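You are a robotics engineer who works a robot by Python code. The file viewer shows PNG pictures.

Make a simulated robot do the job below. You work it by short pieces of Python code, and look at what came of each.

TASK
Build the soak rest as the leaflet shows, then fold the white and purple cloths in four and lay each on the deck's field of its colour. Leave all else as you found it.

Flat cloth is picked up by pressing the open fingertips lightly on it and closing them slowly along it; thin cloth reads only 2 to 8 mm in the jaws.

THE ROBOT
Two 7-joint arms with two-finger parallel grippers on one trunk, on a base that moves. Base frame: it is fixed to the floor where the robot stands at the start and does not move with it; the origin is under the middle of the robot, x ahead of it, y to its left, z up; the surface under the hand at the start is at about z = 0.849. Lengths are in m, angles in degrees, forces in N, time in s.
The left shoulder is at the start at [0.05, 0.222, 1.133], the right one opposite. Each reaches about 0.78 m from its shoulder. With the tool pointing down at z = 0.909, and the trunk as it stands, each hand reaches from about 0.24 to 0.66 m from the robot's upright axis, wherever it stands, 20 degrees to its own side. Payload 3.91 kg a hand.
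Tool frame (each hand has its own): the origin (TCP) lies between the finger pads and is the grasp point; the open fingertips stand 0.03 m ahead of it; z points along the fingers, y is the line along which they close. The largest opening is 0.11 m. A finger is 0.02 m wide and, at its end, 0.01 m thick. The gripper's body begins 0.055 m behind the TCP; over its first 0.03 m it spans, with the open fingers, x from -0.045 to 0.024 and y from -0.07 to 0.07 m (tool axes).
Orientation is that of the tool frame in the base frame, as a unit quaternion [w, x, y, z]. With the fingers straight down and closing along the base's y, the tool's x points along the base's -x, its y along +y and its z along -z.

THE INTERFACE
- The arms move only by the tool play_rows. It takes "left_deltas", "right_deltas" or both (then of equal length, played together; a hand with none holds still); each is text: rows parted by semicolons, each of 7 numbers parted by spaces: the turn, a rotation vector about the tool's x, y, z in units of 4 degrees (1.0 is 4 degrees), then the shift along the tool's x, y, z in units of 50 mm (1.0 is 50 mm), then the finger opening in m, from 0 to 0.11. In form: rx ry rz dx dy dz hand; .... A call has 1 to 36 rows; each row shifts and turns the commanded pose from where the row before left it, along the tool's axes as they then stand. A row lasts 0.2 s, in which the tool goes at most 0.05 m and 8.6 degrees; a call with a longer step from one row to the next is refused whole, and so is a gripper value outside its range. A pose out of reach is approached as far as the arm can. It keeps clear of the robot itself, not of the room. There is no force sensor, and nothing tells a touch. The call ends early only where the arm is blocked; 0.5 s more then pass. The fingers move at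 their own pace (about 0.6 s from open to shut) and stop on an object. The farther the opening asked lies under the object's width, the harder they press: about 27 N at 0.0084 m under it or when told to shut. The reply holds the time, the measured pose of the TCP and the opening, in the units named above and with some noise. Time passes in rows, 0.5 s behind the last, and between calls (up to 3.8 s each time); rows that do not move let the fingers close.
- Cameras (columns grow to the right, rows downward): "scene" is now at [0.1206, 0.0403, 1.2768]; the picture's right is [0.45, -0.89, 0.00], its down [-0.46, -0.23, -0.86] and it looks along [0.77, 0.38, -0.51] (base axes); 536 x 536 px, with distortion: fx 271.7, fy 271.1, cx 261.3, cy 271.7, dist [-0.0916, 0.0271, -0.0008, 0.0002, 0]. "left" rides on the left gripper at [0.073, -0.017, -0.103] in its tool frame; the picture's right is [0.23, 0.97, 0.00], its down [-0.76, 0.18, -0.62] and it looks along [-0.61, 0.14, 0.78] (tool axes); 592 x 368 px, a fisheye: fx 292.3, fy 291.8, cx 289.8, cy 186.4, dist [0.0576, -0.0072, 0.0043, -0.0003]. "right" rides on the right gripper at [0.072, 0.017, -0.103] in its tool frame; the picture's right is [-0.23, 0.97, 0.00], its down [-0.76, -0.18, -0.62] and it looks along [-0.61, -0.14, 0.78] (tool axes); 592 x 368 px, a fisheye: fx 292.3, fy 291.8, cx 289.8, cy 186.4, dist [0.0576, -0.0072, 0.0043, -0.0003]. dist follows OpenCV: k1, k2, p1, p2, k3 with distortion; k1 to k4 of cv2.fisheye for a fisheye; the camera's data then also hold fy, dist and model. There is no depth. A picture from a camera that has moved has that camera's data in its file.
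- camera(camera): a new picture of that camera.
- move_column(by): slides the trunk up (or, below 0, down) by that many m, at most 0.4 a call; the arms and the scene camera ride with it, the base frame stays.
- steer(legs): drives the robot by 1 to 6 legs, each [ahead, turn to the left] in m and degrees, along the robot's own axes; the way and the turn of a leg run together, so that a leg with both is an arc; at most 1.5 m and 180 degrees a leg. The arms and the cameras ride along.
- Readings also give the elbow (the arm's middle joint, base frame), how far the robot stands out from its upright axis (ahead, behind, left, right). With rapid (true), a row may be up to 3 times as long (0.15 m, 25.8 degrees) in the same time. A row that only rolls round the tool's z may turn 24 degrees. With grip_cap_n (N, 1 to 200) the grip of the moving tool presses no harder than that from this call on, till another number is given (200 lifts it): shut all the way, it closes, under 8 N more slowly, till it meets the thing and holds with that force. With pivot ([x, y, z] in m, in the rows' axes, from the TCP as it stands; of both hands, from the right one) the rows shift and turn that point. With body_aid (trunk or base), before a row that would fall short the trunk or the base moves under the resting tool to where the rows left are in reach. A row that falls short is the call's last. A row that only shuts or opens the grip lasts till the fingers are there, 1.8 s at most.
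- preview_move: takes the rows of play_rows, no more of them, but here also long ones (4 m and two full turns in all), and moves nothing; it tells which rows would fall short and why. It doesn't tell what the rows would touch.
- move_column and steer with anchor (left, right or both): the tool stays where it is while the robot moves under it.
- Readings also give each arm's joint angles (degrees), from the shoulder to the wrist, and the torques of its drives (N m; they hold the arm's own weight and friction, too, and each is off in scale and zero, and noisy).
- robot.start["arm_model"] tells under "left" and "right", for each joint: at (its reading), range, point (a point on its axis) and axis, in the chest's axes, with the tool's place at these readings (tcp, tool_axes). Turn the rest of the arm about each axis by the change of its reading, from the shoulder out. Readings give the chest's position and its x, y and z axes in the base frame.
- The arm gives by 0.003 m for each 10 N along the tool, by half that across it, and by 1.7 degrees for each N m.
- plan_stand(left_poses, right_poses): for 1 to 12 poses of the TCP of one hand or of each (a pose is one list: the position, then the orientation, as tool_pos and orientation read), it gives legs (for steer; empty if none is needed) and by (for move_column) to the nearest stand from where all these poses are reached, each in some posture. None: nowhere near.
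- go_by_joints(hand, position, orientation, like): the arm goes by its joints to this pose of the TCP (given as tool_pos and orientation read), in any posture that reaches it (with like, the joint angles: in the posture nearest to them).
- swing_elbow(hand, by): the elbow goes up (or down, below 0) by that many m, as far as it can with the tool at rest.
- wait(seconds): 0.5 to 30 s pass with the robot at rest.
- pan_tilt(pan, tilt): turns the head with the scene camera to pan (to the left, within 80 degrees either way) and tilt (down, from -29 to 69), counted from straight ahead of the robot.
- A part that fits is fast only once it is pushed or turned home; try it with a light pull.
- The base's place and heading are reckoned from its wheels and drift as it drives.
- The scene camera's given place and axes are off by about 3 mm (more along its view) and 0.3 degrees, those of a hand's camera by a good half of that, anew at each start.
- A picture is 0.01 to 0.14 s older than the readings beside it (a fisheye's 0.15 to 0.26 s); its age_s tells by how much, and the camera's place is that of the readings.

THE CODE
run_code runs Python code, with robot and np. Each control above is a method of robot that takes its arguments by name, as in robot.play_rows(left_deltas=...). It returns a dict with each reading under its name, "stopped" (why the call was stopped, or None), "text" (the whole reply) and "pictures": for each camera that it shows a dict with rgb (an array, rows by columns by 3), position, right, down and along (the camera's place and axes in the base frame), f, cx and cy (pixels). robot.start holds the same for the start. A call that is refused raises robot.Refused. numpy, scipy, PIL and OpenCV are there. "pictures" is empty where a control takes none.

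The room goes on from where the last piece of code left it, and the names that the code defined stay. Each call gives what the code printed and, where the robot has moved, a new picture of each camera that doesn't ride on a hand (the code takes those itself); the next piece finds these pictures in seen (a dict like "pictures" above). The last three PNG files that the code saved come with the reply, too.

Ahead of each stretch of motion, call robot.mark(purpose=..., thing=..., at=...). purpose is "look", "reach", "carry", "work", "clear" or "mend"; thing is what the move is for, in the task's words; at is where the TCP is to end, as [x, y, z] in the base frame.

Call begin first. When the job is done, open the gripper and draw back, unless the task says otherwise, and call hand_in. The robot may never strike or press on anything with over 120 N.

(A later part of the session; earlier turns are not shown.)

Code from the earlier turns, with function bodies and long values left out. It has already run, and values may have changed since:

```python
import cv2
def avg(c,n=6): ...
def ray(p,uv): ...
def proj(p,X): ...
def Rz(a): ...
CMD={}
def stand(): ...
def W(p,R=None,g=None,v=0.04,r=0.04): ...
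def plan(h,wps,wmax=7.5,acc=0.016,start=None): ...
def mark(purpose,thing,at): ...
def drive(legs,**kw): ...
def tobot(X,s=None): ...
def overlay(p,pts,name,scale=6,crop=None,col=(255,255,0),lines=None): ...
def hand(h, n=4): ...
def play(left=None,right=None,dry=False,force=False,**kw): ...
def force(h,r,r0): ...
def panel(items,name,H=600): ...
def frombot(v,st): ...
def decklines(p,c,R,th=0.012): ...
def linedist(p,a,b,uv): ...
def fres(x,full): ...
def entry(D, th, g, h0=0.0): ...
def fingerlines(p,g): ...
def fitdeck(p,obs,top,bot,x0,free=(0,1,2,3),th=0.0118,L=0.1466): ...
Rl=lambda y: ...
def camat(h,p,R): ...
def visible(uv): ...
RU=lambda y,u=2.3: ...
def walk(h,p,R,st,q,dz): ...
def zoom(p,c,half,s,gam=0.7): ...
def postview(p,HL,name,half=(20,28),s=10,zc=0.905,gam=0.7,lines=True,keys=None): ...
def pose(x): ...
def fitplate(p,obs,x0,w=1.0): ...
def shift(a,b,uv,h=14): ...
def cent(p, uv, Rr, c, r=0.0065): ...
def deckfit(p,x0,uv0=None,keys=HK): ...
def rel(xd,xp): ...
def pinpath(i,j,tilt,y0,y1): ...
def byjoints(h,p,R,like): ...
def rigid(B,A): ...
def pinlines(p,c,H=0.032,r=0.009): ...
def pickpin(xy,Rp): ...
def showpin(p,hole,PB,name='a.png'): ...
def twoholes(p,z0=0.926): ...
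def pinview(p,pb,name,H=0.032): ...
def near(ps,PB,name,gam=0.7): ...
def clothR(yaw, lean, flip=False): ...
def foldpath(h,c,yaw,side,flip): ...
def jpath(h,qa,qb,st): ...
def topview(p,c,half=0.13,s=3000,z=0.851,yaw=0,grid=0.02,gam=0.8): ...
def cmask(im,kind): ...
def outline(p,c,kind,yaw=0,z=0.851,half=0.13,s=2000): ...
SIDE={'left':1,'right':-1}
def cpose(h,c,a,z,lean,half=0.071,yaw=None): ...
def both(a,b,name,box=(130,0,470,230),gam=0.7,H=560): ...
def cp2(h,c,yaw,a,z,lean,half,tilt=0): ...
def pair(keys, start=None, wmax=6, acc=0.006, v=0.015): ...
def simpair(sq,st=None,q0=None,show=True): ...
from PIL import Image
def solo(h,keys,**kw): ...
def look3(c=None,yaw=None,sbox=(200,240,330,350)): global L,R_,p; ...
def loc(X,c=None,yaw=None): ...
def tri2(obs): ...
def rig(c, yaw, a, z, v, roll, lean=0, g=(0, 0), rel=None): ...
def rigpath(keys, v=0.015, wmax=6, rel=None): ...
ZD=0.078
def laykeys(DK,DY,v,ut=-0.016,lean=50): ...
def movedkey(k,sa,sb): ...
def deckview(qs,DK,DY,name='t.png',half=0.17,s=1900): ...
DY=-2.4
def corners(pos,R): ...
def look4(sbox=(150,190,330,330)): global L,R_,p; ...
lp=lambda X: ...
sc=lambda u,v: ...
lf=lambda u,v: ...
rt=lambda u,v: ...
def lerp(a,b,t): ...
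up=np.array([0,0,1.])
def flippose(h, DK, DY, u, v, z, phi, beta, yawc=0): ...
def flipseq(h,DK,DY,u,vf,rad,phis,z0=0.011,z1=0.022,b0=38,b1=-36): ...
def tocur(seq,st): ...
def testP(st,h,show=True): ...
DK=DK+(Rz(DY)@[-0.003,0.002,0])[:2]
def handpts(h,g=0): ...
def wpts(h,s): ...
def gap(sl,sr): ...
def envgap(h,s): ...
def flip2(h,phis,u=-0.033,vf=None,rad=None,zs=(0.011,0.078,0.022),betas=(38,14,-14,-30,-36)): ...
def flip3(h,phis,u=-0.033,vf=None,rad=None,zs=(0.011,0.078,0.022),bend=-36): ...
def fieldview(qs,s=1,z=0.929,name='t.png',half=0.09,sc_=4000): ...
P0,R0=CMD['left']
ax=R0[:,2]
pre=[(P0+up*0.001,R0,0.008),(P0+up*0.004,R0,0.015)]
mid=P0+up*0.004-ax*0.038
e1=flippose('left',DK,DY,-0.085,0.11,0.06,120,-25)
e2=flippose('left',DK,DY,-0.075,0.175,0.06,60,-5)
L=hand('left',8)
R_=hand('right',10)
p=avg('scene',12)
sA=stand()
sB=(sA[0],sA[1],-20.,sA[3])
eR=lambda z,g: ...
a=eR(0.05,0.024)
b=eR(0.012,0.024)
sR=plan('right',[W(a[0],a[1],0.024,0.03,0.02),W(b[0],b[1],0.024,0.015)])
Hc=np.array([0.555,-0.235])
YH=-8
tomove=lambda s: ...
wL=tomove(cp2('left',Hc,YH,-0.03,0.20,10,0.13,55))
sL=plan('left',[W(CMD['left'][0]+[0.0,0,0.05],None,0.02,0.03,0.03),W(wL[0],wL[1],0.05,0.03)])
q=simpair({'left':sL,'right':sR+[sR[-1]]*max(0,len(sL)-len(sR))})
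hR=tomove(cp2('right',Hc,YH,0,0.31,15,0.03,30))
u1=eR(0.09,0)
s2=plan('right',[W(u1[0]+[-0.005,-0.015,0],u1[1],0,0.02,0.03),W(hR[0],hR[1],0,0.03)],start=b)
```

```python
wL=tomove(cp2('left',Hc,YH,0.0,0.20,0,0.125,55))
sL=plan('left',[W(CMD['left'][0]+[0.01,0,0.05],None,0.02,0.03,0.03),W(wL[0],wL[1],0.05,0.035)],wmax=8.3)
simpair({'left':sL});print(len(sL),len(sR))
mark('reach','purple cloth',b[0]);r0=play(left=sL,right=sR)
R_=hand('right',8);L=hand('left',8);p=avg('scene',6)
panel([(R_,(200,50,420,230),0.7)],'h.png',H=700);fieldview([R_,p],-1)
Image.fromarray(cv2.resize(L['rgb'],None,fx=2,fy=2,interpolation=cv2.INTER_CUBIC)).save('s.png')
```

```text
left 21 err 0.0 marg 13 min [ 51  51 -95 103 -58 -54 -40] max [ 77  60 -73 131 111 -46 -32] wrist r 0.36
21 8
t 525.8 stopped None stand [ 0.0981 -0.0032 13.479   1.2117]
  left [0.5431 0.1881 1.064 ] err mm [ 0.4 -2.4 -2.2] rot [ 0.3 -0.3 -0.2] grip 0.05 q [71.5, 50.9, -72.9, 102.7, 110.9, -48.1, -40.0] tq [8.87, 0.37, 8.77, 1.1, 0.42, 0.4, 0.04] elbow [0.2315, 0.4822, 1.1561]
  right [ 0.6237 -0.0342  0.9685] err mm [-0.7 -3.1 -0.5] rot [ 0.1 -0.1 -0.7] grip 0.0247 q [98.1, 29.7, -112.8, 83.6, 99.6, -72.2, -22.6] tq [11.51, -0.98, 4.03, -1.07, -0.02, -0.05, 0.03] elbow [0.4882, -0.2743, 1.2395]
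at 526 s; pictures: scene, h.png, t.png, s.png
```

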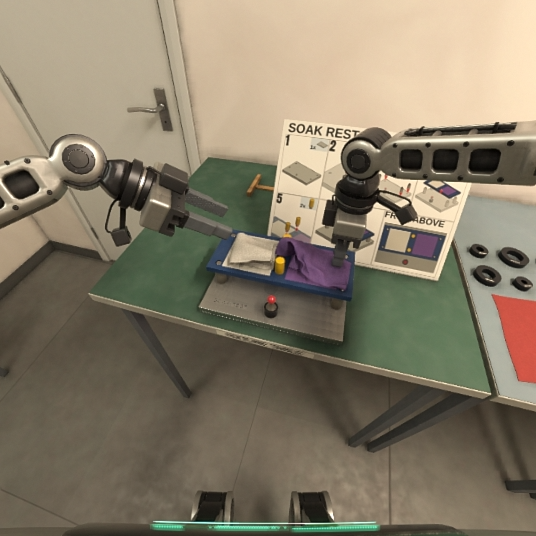

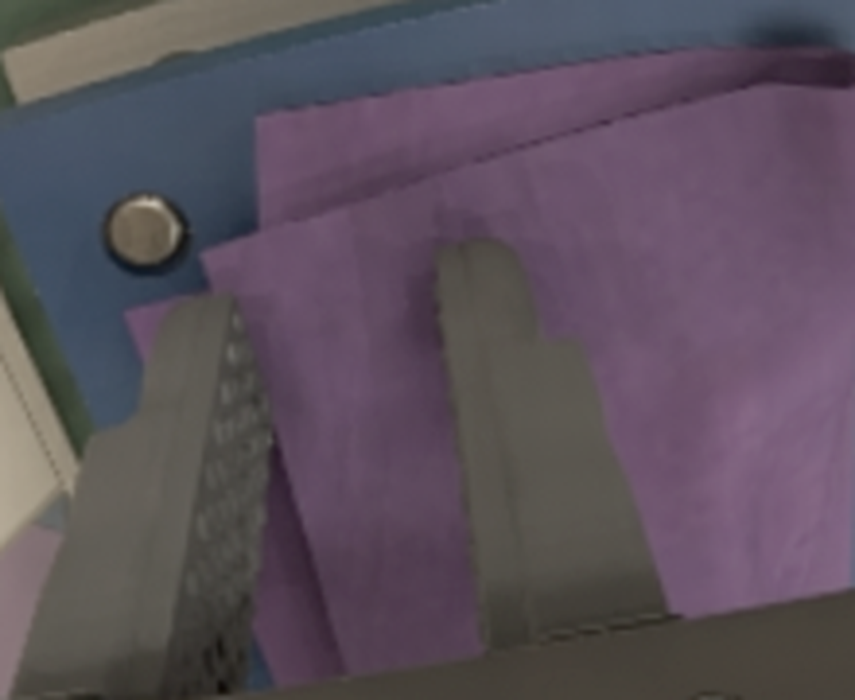

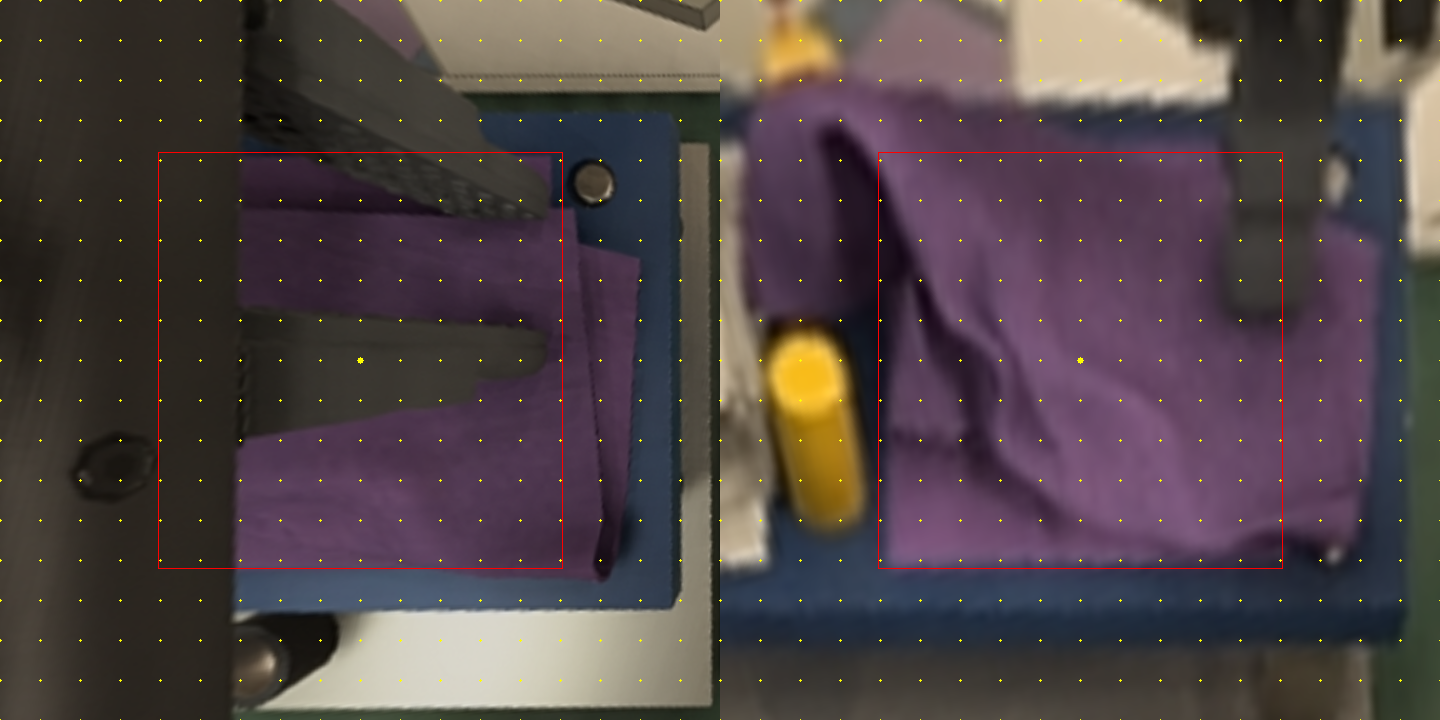

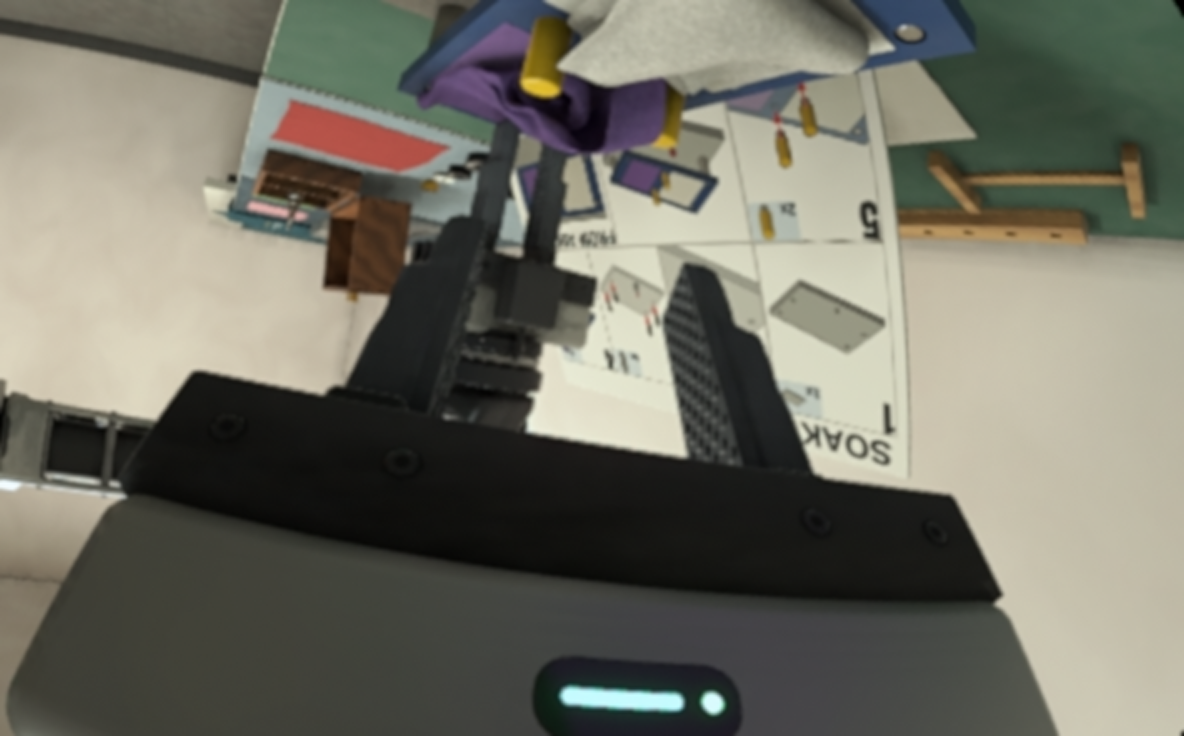

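```python
X,e=tri2([(p,269.8,260.6),(L,279.5,32)]);print('white corner',np.round(Rz(DY).T@(X-[*DK,0.927]),4),e)
eR=lambda z,g:cp2('right',DK,DY,0.0175,ZD+z,0,0.1055,0)+(g,)
mark('work','purple cloth',eR(0.0025,0)[0])
r1=play(right=[eR(0.007,0.024),eR(0.0025,0.024)]);print(np.round(force('right',r1,r0),1))
r2=play(right=[eR(0.0025,g) for g in (0.019,0.014,0.009,0.004,0)])
R_=hand('right',6);panel([(R_,(200,50,420,230),0.7)],'h.png',H=600)
```

```text
white corner [-0.0377  0.0164  0.029 ] [array([-0. ,  0.2]), array([0.2, 0.4])]
t 526.4 stopped None stand [ 0.0978 -0.0037 13.4734  1.2122]
  right [ 0.6219 -0.0324  0.9613] err mm [-0.1 -1.9  1.8] rot [ 0.2 -0.2 -0.7] grip 0.0247 q [97.3, 29.5, -112.9, 83.7, 98.9, -71.5, -22.1] tq [9.43, -1.73, 3.37, -1.12, -0.05, 0.21, 0.05] elbow [0.4879, -0.2691, 1.2383]
[ 1.3  2.2 -5.3]
t 533.2 stopped None stand [ 0.098  -0.0036 13.479   1.2121]
  right [ 0.6223 -0.0321  0.9618] err mm [ 0.3 -1.6  2.3] rot [ 0.3 -0.5 -0.5] grip 0.0056 q [97.4, 29.7, -112.8, 84.0, 98.6, -71.3, -21.9] tq [9.18, -0.63, 2.6, -0.52, 0.08, -0.29, 0.06] elbow [0.4874, -0.2739, 1.2382]
at 533 s; pictures: scene, h.png
```

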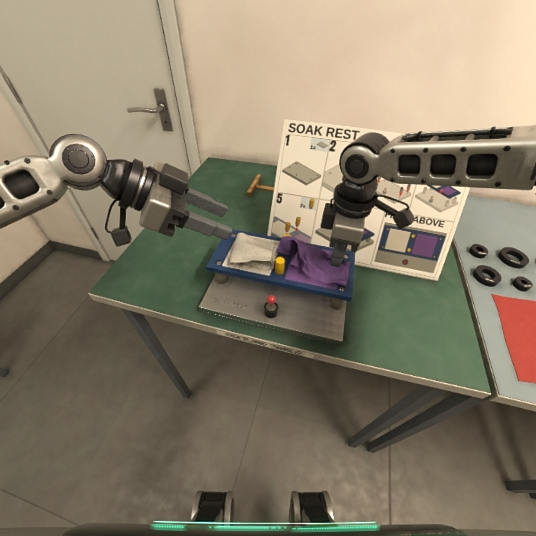

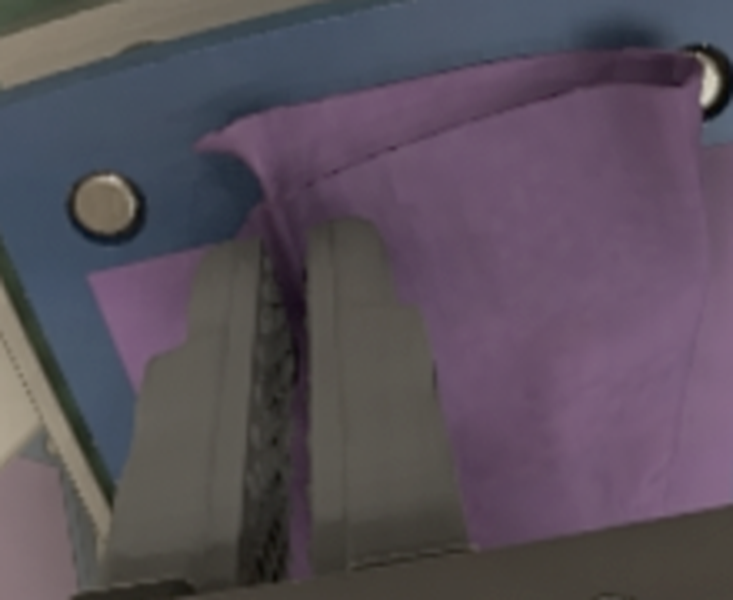

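```python
sA=stand();Hc=frombot([0.49,-0.065,0],sA)[:2];YH=sA[2]
hR=cp2('right',Hc,YH,0,0.335,10,0,25)
u1=eR(0.09,0);u2=eR(0.18,0)
s2=plan('right',[W(u1[0]+[-0.005,0.0,0],u1[1],0,0.016,0.03),W(u2[0]+[-0.015,0.015,0],u2[1],0,0.02,0.03),W(hR[0],hR[1],0,0.02)],wmax=6)
simpair({'right':s2});print(np.round(hR[0],3),min(gap(CMD['left']+(0.05,),s) for s in s2))
mark('carry','purple cloth',hR[0]);r=play(right=s2)
L=hand('left',6);p=avg('scene',6);R_=hand('right',6)
panel([(p,(200,90,380,300),0.7)],'s.png',H=900);both(L,R_,'h.png',box=(100,0,500,260),H=460)
```

```text
right 17 err 0.0 marg 26 min [  98   29 -112   84   99  -89  -36] max [115  36 -91  90 116 -73 -22] wrist r 0.48
[0.588 0.034 1.211] 0.149
t 537.0 stopped None stand [ 0.0983 -0.0037 13.479   1.2128]
  right [0.5889 0.0312 1.2117] err mm [ 0.9 -2.8  0.9] rot [ 0.2  0.2 -0.7] grip 0.0048 q [113.4, 36.0, -91.2, 89.8, 115.6, -76.2, -36.0] tq [10.07, -1.01, 4.38, -1.54, 0.16, 0.65, 0.01] elbow [0.4616, -0.3104, 1.3126]
at 539 s; pictures: scene, s.png, h.png
```

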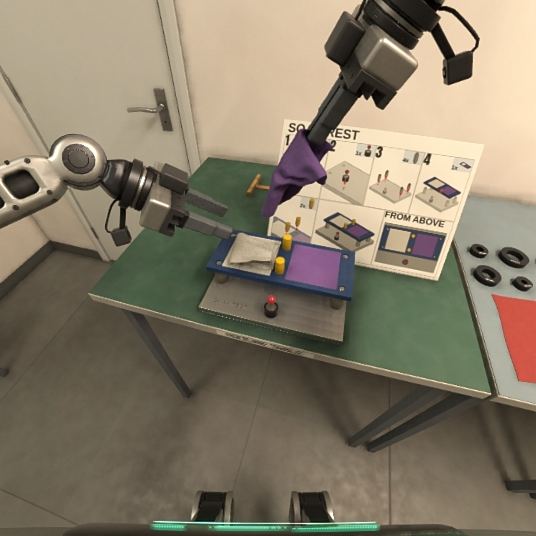

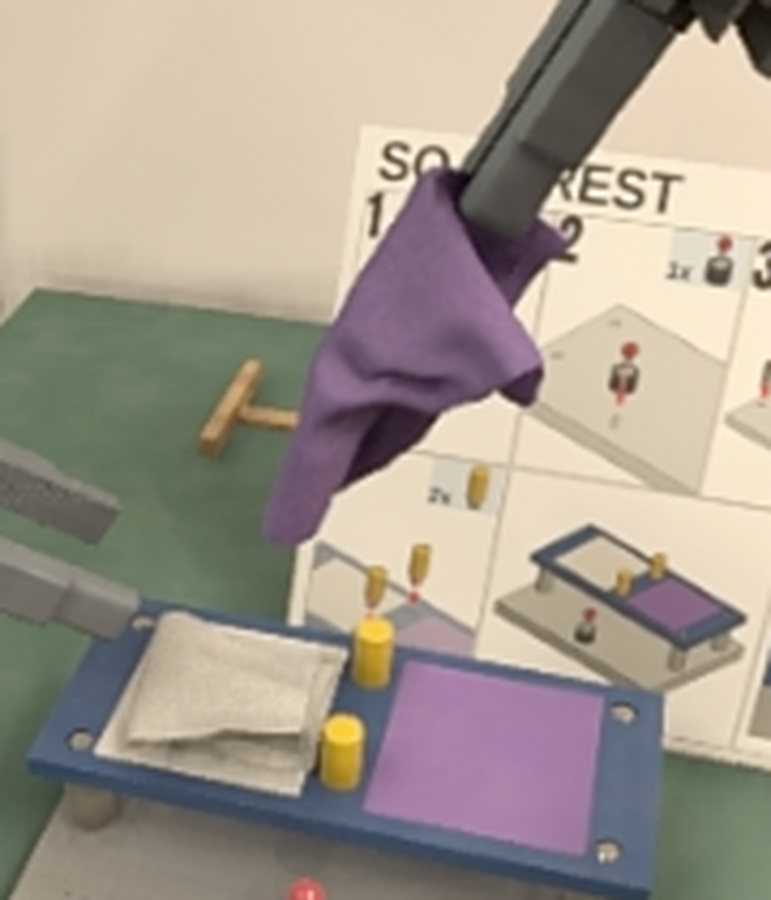

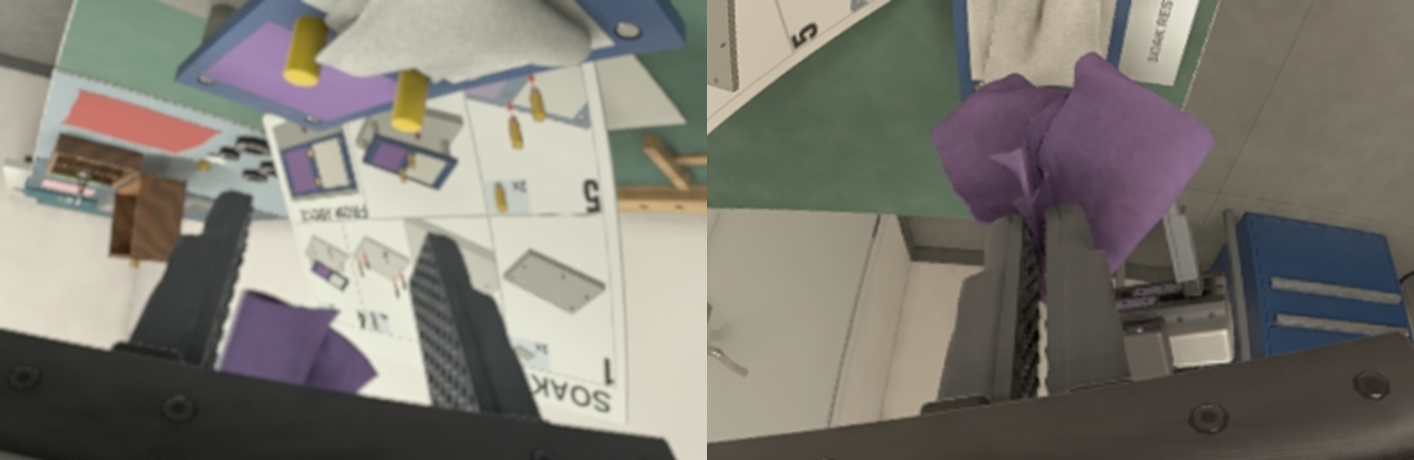

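```python
L=hand('left',10);p=avg('scene',12);R_=hand('right',10)
panel([(p,(250,115,345,225),0.5)],'s.png',H=900);panel([(L,(205,150,335,240),0.45)],'h.png',H=630);panel([(R_,(215,15,400,170),0.5)],'t.png',H=775)
```

```text
at 539 s; pictures: s.png, h.png, t.png
```

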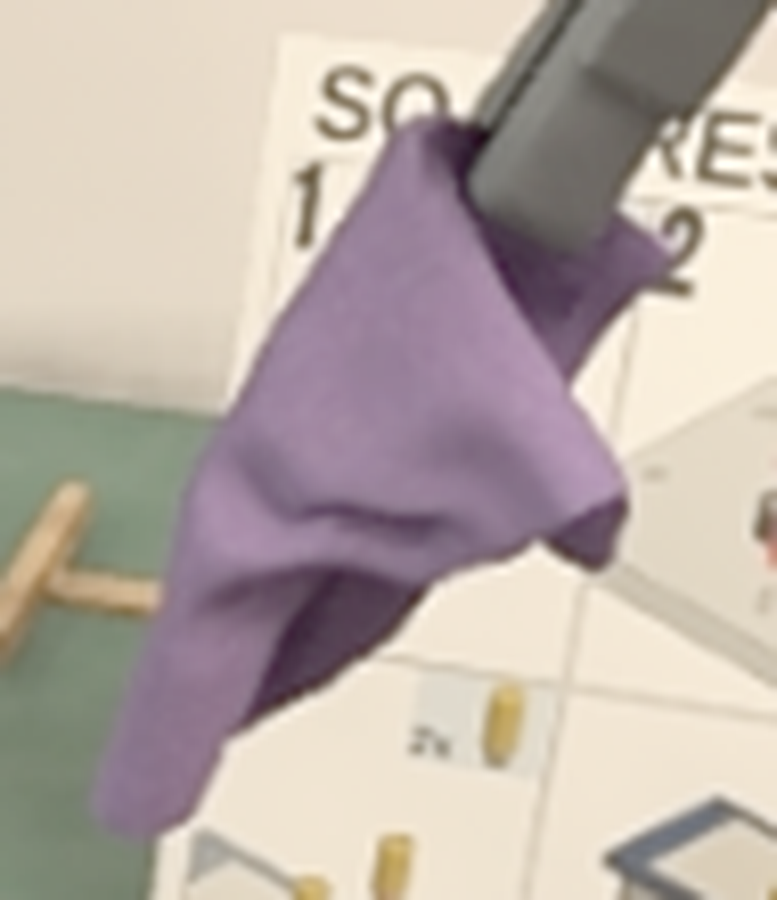

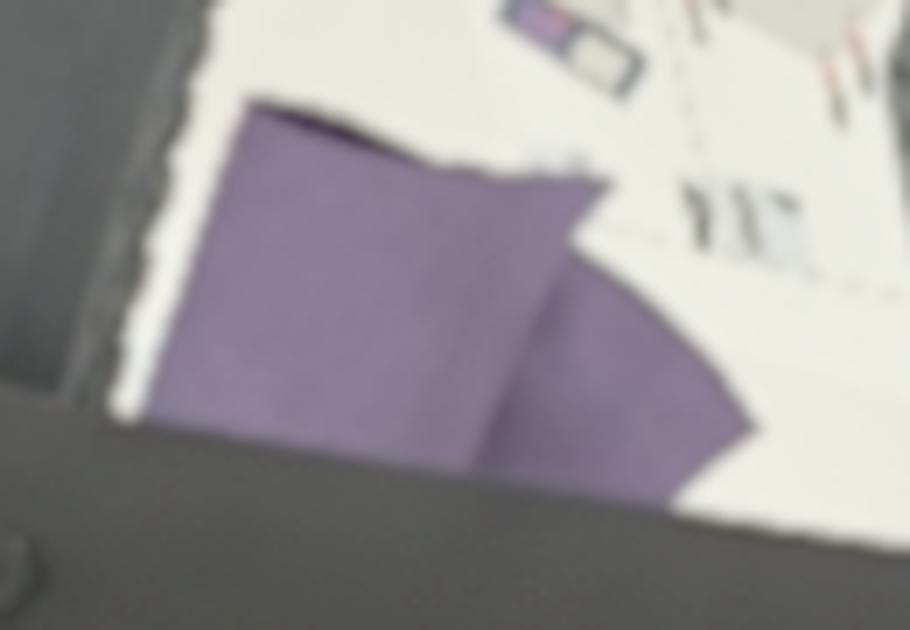

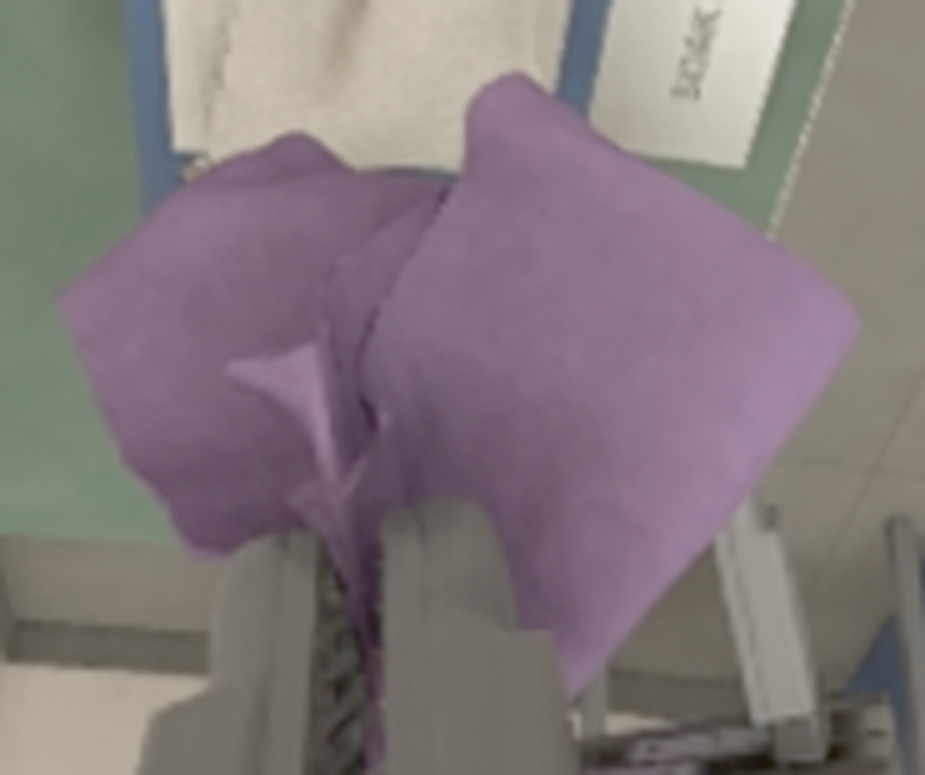

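```python
o0=CMD['right'][0]+0.03*CMD['right'][1][:,2];lp=lambda X:np.round(Rz(YH).T@(X-o0),3)
sc=lambda u,v:(p,250+u/8.18-.5,115+v/8.18-.5);lf=lambda u,v:(L,205+u/7-.5,150+v/7-.5);rt=lambda u,v:(R_,215+u/5-.5,15+v/5-.5)
for nm,ob in dict(bottom=[sc(130,832),lf(250,100)],E1=[sc(600,568),rt(515,72)],E1b=[sc(626,495),rt(515,72)],c1=[sc(675,258),rt(228,370)],bulge=[sc(230,420),rt(860,325)],bulge2=[sc(400,520),rt(860,325)],tipB=[lf(760,428),rt(58,300)],c4=[lf(610,183),rt(295,133)],c4b=[lf(610,183),sc(222,742)]).items():
    X,e=tri2(ob);print(nm,lp(X),e)
for nm,uv in (('c4',(610,183)),('tipB',(760,428))):
    d=ray(L,lf(*uv)[1:])[0]
    for t in (0.18,0.2,0.22,0.24,0.26):
        X=np.array(L['position'])+t*d;print(nm,lp(X),round(np.linalg.norm(X-o0),3),np.round((proj(p,X)-(250,115))*8.18),np.round((proj(R_,X)-(215,15))*5))
```

```text
bottom [-0.018  0.059 -0.116] [array([0.1, 0.5]), array([0.5, 1. ])]
E1 [-0.017 -0.023 -0.057] [array([-0.4, -0.4]), array([ 0.6, -1.4])]
E1b [-0.017 -0.028 -0.045] [array([1. , 1.1]), array([-1.5,  3.9])]
c1 [ 0.006 -0.031 -0.009] [array([-1.1, -2. ]), array([ 2.4, -6.3])]
bulge [-0.046  0.029 -0.034] [array([11.8, 13.2]), array([-11.4,  34.5])]
bulge2 [-0.05   0.012 -0.037] [array([3.9, 4.6]), array([-5.1, 12.3])]
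tipB [ 0.063  0.025 -0.085] [array([0.7, 1. ]), array([ 0.8, -1.2])]
c4 [ 0.031  0.027 -0.116] [array([-3.1, -2.5]), array([-3.3,  2.7])]
c4b [ 0.026  0.04  -0.118] [array([-2.6, -5.2]), array([-0.6, -2.8])]
c4 [ 0.007  0.102 -0.115] 0.154 [-87. 755.] [489. 427.]
c4 [ 0.014  0.083 -0.115] 0.142 [  7. 735.] [439. 366.]
c4 [ 0.021  0.064 -0.115] 0.133 [ 99. 715.] [384. 300.]
c4 [ 0.028  0.045 -0.114] 0.126 [189. 696.] [322. 229.]
c4 [ 0.034  0.026 -0.114] 0.122 [278. 677.] [255. 152.]
tipB [ 0.022  0.109 -0.096] 0.147 [-125.  634.] [418. 528.]
tipB [ 0.031  0.091 -0.094] 0.135 [-35. 601.] [355. 484.]
tipB [ 0.039  0.073 -0.092] 0.124 [ 54. 569.] [286. 436.]
tipB [ 0.048  0.055 -0.089] 0.115 [141. 538.] [210. 384.]
tipB [ 0.056  0.037 -0.087] 0.11 [227. 508.] [127. 327.]
at 539 s; pictures: none, as the robot has not moved
```

```python
sA=stand()
for ah,yw,tl,ln in ((0.44,90,25,10),(0.45,100,12,20),(0.47,105,5,20),(0.47,90,10,15)):
    H2=frombot([ah,-0.06,0],sA)[:2];e=cp2('right',H2,YH+yw,0,0.335,ln,0,tl)
    s2=plan('right',[W(e[0],e[1],0,0.02)],wmax=8);print(ah,yw,tl,ln,np.round(e[0],3));simpair({'right':s2})
```

```text
0.44 90 25 10 [0.554 0.039 1.211]
   right 13 err 0.0 marg 4 min [ 106   15  -94   60  117 -111 -129] max [112  35 -84  89 133 -77 -41] wrist r 0.49
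0.45 100 12 20 [0.56  0.036 1.212]
   right 14 err 0.0 marg 12 min [ 105   23  -90   71  116 -103 -135] max [113  36 -80  89 123 -77 -41] wrist r 0.48
0.47 105 5 20 [0.577 0.04  1.212]
   right 14 err 0.0 marg 14 min [ 105   24  -90   71  116 -101 -140] max [113  36 -80  89 120 -77 -41] wrist r 0.48
0.47 90 10 15 [0.576 0.041 1.213]
   right 13 err 0.0 marg 13 min [ 107   22  -91   70  116 -102 -126] max [113  35 -83  89 120 -77 -41] wrist r 0.48
at 539 s; pictures: none, as the robot has not moved
```

```python
mark('mend','purple cloth',(0.53,-0.21,1.21))
keep={h:(tobot(CMD[h][0],sA),Rz(-sA[2])@CMD[h][1]) for h in SIDE}
def drive2(legs):
    sA=stand();keep={h:(tobot(CMD[h][0],sA),Rz(-sA[2])@CMD[h][1]) for h in SIDE}
    r=drive(legs);sB=stand()
    for h in SIDE: CMD[h]=(frombot(keep[h][0],sB),Rz(sB[2])@keep[h][1])
    return r
drive2([[0,-33]]);sA=stand();YH=sA[2]
H2=frombot([0.455,-0.065,0],sA)[:2];e=cp2('right',H2,YH+100,0,0.335,20,0,12)
r=play(right=plan('right',[W(e[0],e[1],0,0.02)],wmax=8))
L=hand('left',10);p=avg('scene',12);R_=hand('right',10)
panel([(p,(235,115,365,255),0.5)],'s.png',H=900);both(L,R_,'h.png',box=(150,10,450,250),H=560,gam=0.5)
```

```text
t 541.2 stopped None stand [  0.0984  -0.0035 -19.4442   1.2128]
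  left [ 0.5755 -0.0844  1.0653] err mm [0. 0. 0.] rot [0. 0. 0.] grip 0.05 q [71.5, 50.8, -72.9, 102.6, 110.8, -48.2, -40.0] tq [8.08, 1.23, 9.19, 1.66, 0.61, 0.51, -0.04] elbow [0.4762, 0.3303, 1.155]
  right [ 0.5299 -0.2406  1.2107] err mm [0. 0. 0.] rot [0. 0. 0.] grip 0.0047 q [113.3, 36.1, -91.1, 89.8, 115.5, -76.2, -36.0] tq [10.61, -1.94, 4.36, -2.15, 0.05, 0.46, 0.09] elbow [0.2372, -0.4578, 1.311]
t 545.1 stopped None stand [  0.0981  -0.003  -19.475    1.2126]
  right [ 0.5095 -0.2296  1.2115] err mm [-0.8 -2.4 -0.1] rot [ 0.4  0.2 -0.6] grip 0.0045 q [103.9, 23.5, -78.5, 69.8, 121.0, -105.5, -135.2] tq [11.5, -0.8, 3.94, -0.81, 0.28, 0.02, 0.05] elbow [0.293, -0.4157, 1.2834]
at 546 s; pictures: scene, s.png, h.png
```

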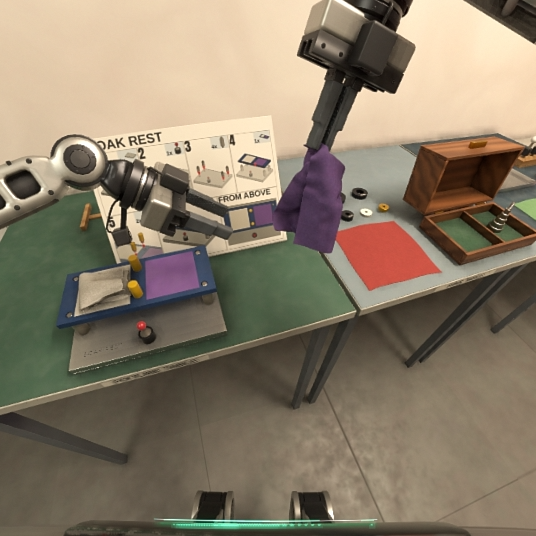

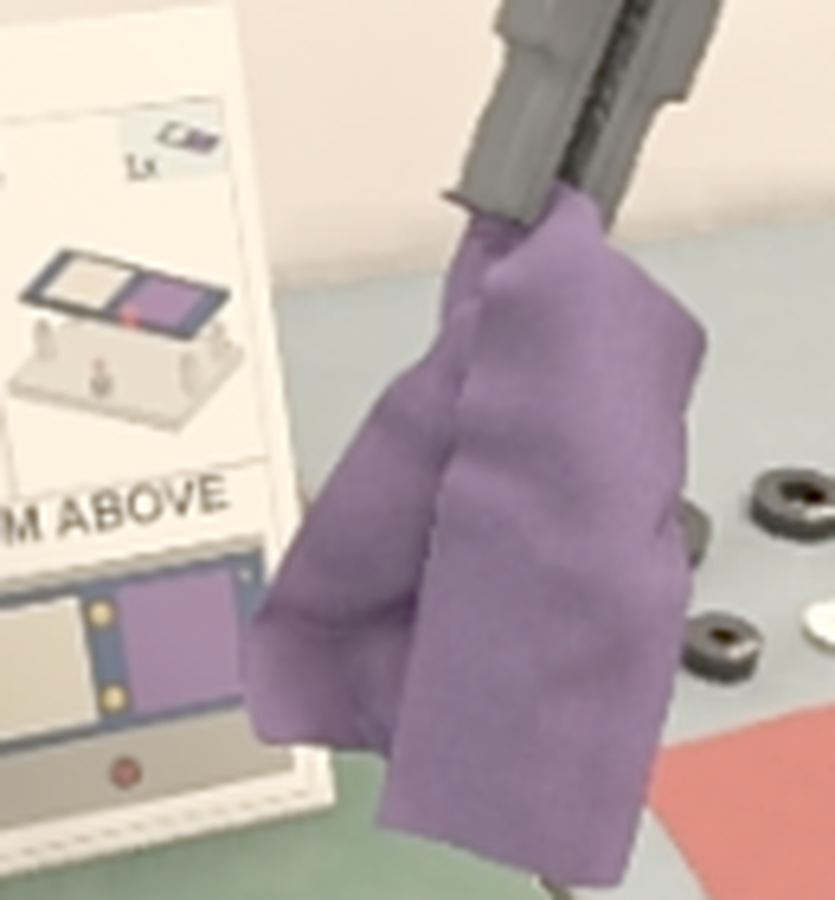

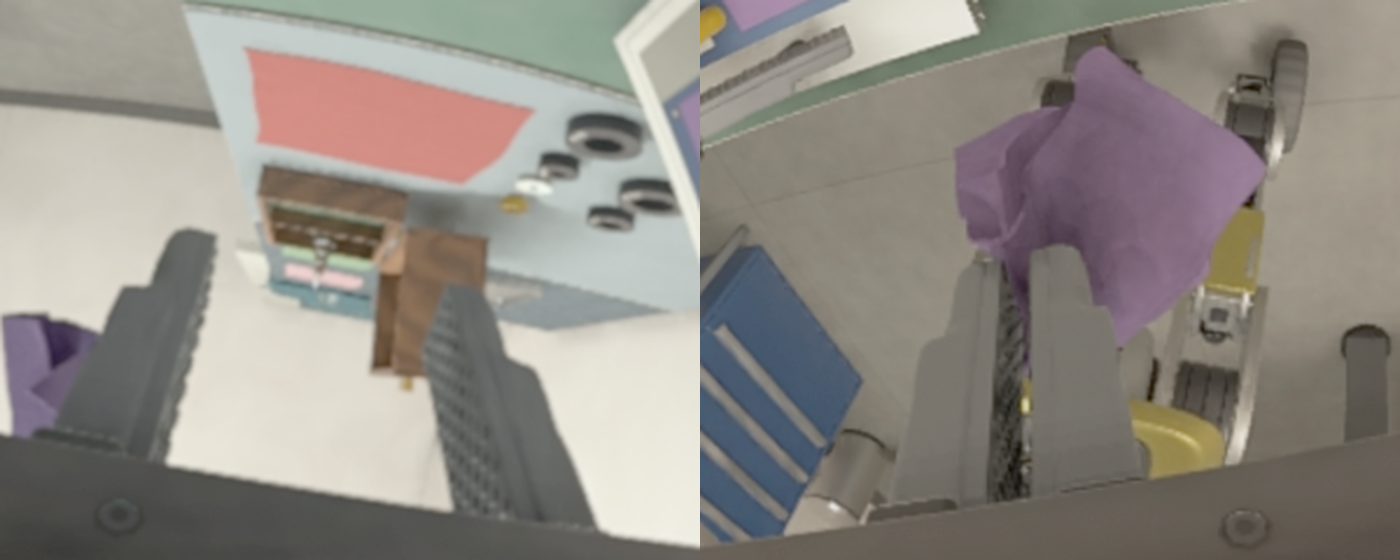

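```python
o0=CMD['right'][0]+0.03*CMD['right'][1][:,2];lp=lambda X:np.round(Rz(YH).T@(X-o0),3)
panel([(L,(120,120,230,220),0.45)],'h.png',H=700)
sc=lambda u,v:(p,235+u/6.43-.5,115+v/6.43-.5);lf=lambda u,v:(L,150+u/2.333-.5,10+v/2.333-.5)
for nm,ob in dict(X1=[sc(378,822),lf(4,317)],X2=[sc(378,822),lf(48,316)],F1=[sc(620,885),lf(4,317)],F2=[sc(620,885),lf(48,316)]).items():
    X,e=tri2(ob);print(nm,lp(X),e)
for nm,uv in (('X',(378,822)),('F',(620,885)),('B1',(255,740)),('B2',(248,620))):
    d=ray(p,sc(*uv)[1:])[0]
    for t in (0.36,0.38,0.40,0.42,0.44):
        X=np.array(p['position'])+t*d;print(nm,lp(X),round(np.linalg.norm(X-o0),3),np.round((proj(L,X)-(120,120))*7),np.round((proj(R_,X)-(150,10))*2.333+(700,0)))
```

```text
X1 [-0.051  0.02  -0.115] [array([-0.4,  3.4]), array([3. , 4.9])]
X2 [-0.038  0.018 -0.121] [array([-0. ,  0.5]), array([0.5, 0.8])]
F1 [-0.061 -0.033 -0.119] [array([-0.1,  0.4]), array([0.3, 0.5])]
F2 [-0.046 -0.038 -0.126] [array([ 0.3, -3. ]), array([-2.4, -3.7])]
X [-0.07   0.023 -0.092] 0.118 [ 48. 385.] [1054.  254.]
X [-0.055  0.021 -0.105] 0.12 [190. 292.] [1068.  203.]
X [-0.04   0.018 -0.118] 0.126 [332. 202.] [1081.  153.]
X [-0.026  0.016 -0.131] 0.135 [472. 115.] [1095.  103.]
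X [-0.011  0.014 -0.145] 0.146 [611.  32.] [1108.   55.]
F [-0.085 -0.025 -0.095] 0.13 [ 20. 322.] [1175.  296.]
F [-0.071 -0.03  -0.108] 0.133 [137. 242.] [1196.  250.]
F [-0.057 -0.035 -0.122] 0.139 [253. 165.] [1217.  203.]
F [-0.043 -0.04  -0.135] 0.147 [366.  92.] [1237.  157.]
F [-0.029 -0.045 -0.149] 0.158 [476.  23.] [1256.  111.]
B1 [-0.058  0.048 -0.08 ] 0.11 [ 97. 525.] [979. 239.]
B1 [-0.042  0.047 -0.093] 0.112 [256. 429.] [988. 186.]
B1 [-0.027  0.046 -0.106] 0.118 [417. 334.] [998. 132.]
B1 [-0.011  0.045 -0.118] 0.127 [578. 242.] [1007.   79.]
B1 [ 0.004  0.044 -0.131] 0.138 [737. 154.] [1016.   27.]
B2 [-0.043  0.05  -0.061] 0.09 [208. 723.] [951. 240.]
B2 [-0.027  0.049 -0.073] 0.092 [371. 638.] [958. 182.]
B2 [-0.01   0.048 -0.084] 0.098 [535. 554.] [967. 122.]
B2 [ 0.006  0.047 -0.096] 0.107 [699. 471.] [975.  63.]
B2 [ 0.022  0.046 -0.108] 0.119 [859. 390.] [984.   4.]
at 546 s; pictures: h.png
```

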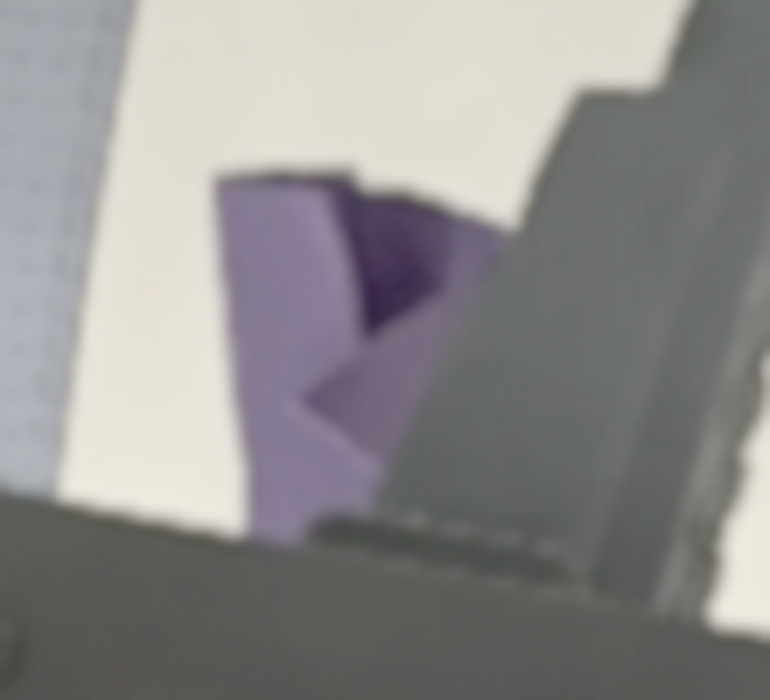

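```python
Xc=o0+Rz(YH)@[-0.038,0.018,-0.121]
RL=cp2('left',(0,0),YH-16,0,0,0,0,85)[1];ax=RL[:,2]
tipg=Xc+ax*0.019+up*0.008;pg=tipg-0.03*ax
pre=pg-ax*0.045
sL=plan('left',[W(pre-ax*0.02,RL,0.03,0.025,0.02),W(pre,RL,0.03,0.012)]);simpair({'left':sL+[(pg,RL,0.03)]});print(len(sL),np.round(pre,3),envgap('left',sL[-1]),min(min(envgap('left',s).values()) for s in sL))
mark('reach','purple cloth',pg);r=play(left=sL)
L=hand('left',8);p=avg('scene',8)
im=overlay(L,[proj(L,np.array([Xc,Xc+up*0.02]))]) if False else None
panel([(L,(190,40,400,230),0.5),(p,(235,175,365,275),0.5)],'h.png',H=600);print((proj(L,Xc)-(190,40))*600/190)
```

```text
left 9 err 0.0 marg 22 min [ 54  29 -71  87 115 -65 -81] max [ 70  51 -59 102 142 -49 -45] wrist r 0.49
8 [ 0.508 -0.141  1.076] {'deck': 0.065, 'pin': 0.09, 'sty': 0.112, 'plate': 0.122} 0.065
t 548.0 stopped None stand [  0.0981  -0.0031 -19.475    1.2123]
  left [ 0.5061 -0.1453  1.0739] err mm [-2.2 -4.1 -2. ] rot [ 0.1 -0.3 -0.3] grip 0.0305 q [54.0, 33.3, -59.1, 87.1, 140.8, -63.5, -80.1] tq [8.59, 1.0, 7.69, 3.56, 1.13, 0.21, 0.04] elbow [0.4754, 0.2591, 1.0711]
[322.841  201.5025]
at 548 s; pictures: scene, h.png
```

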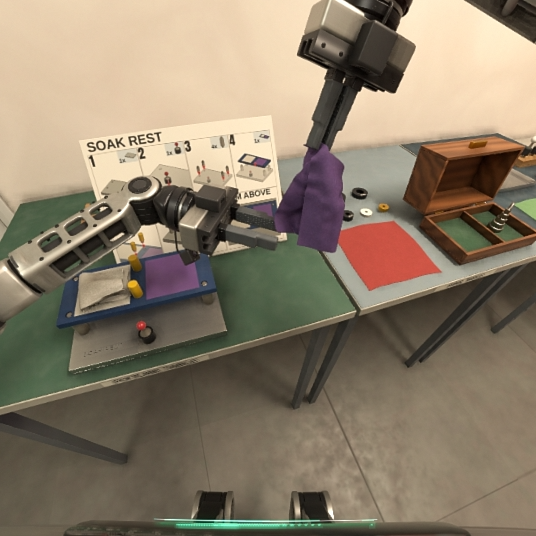

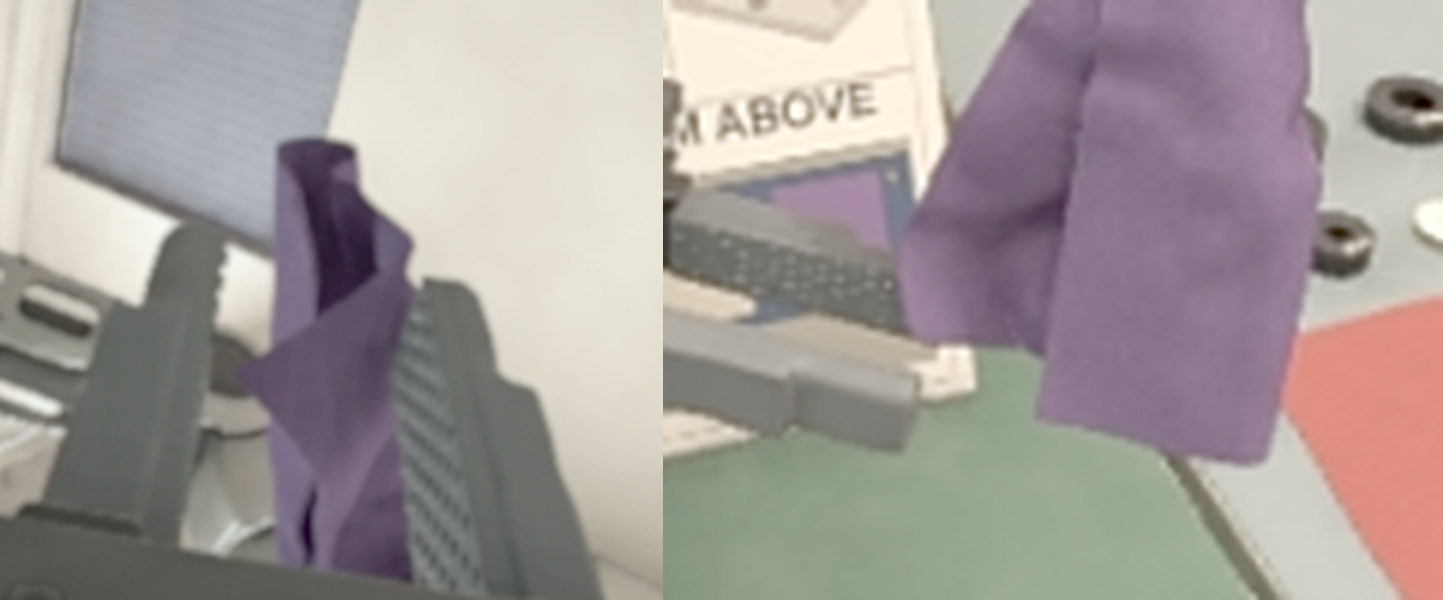

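```python
pg2=pg-up*0.001-ax*0.003
sL=plan('left',[W(pg2,RL,0.026,0.014)]);sL+=[(pg2,RL,0.01),(pg2,RL,0)]
mark('reach','purple cloth',pg2);r=play(left=sL)
L=hand('left',8);p=avg('scene',8)
panel([(L,(190,40,400,230),0.5),(p,(235,175,365,275),0.5)],'h.png',H=600)
```

```text
t 555.2 stopped None stand [  0.098   -0.0031 -19.475    1.2123]
  left [ 0.4834 -0.1795  1.0698] err mm [-0.7 -4.2 -1.4] rot [ 0.1 -0.3 -0.2] grip 0.0033 q [53.5, 28.9, -60.5, 88.2, 137.2, -58.7, -78.2] tq [8.89, -0.14, 7.69, 3.55, 1.19, 0.17, 0.0] elbow [0.4722, 0.2356, 1.0589]
at 555 s; pictures: scene, h.png
```

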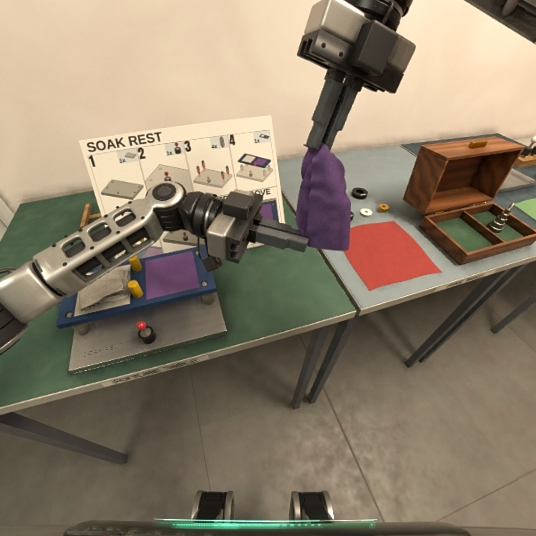

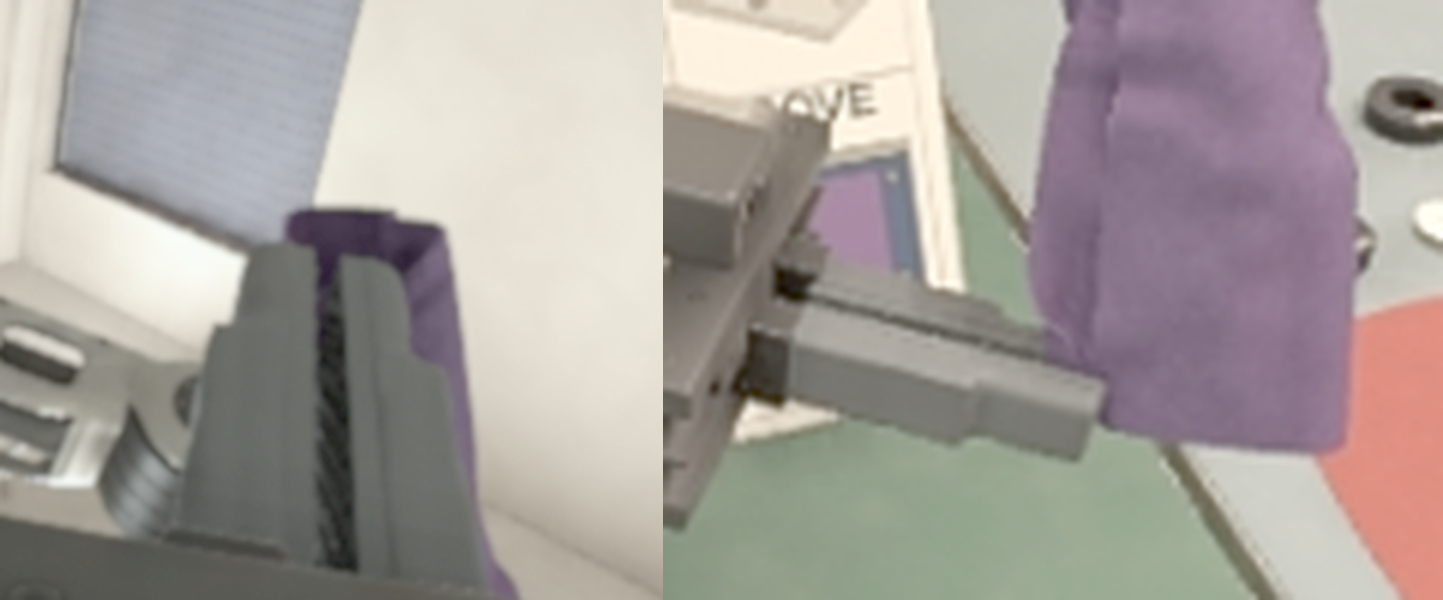

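```python
RL2=cp2('left',(0,0),YH-10,0,0,0,0,62)[1];tip=pg2+0.03*ax+Rz(YH)@[0.008,0.05,0.012]
mark('mend','purple cloth',tip-0.03*RL2[:,2]);r=play(left=plan('left',[W(tip-0.03*RL2[:,2],RL2,0,0.012)],wmax=5))
L=hand('left',8);p=avg('scene',10);R_=hand('right',8)
panel([(p,(225,125,365,265),0.5)],'s.png',H=850);both(L,R_,'h.png',box=(150,10,450,250),H=560,gam=0.5)
print(lp(tip),np.linalg.norm(tip-o0))
```

```text
t 556.9 stopped None stand [  0.0982  -0.0051 -19.475    1.2122]
  left [ 0.5042 -0.1345  1.0933] err mm [ 0.3 -2.4 -1.4] rot [ 0.2 -0.3 -0. ] grip 0.0033 q [70.4, 40.3, -69.3, 99.8, 123.4, -57.3, -55.1] tq [9.19, 0.16, 8.41, 1.93, 0.76, 0.33, 0.05] elbow [0.4949, 0.2809, 1.14]
[-0.034  0.053 -0.103] 0.12103030776739668
at 557 s; pictures: scene, s.png, h.png
```

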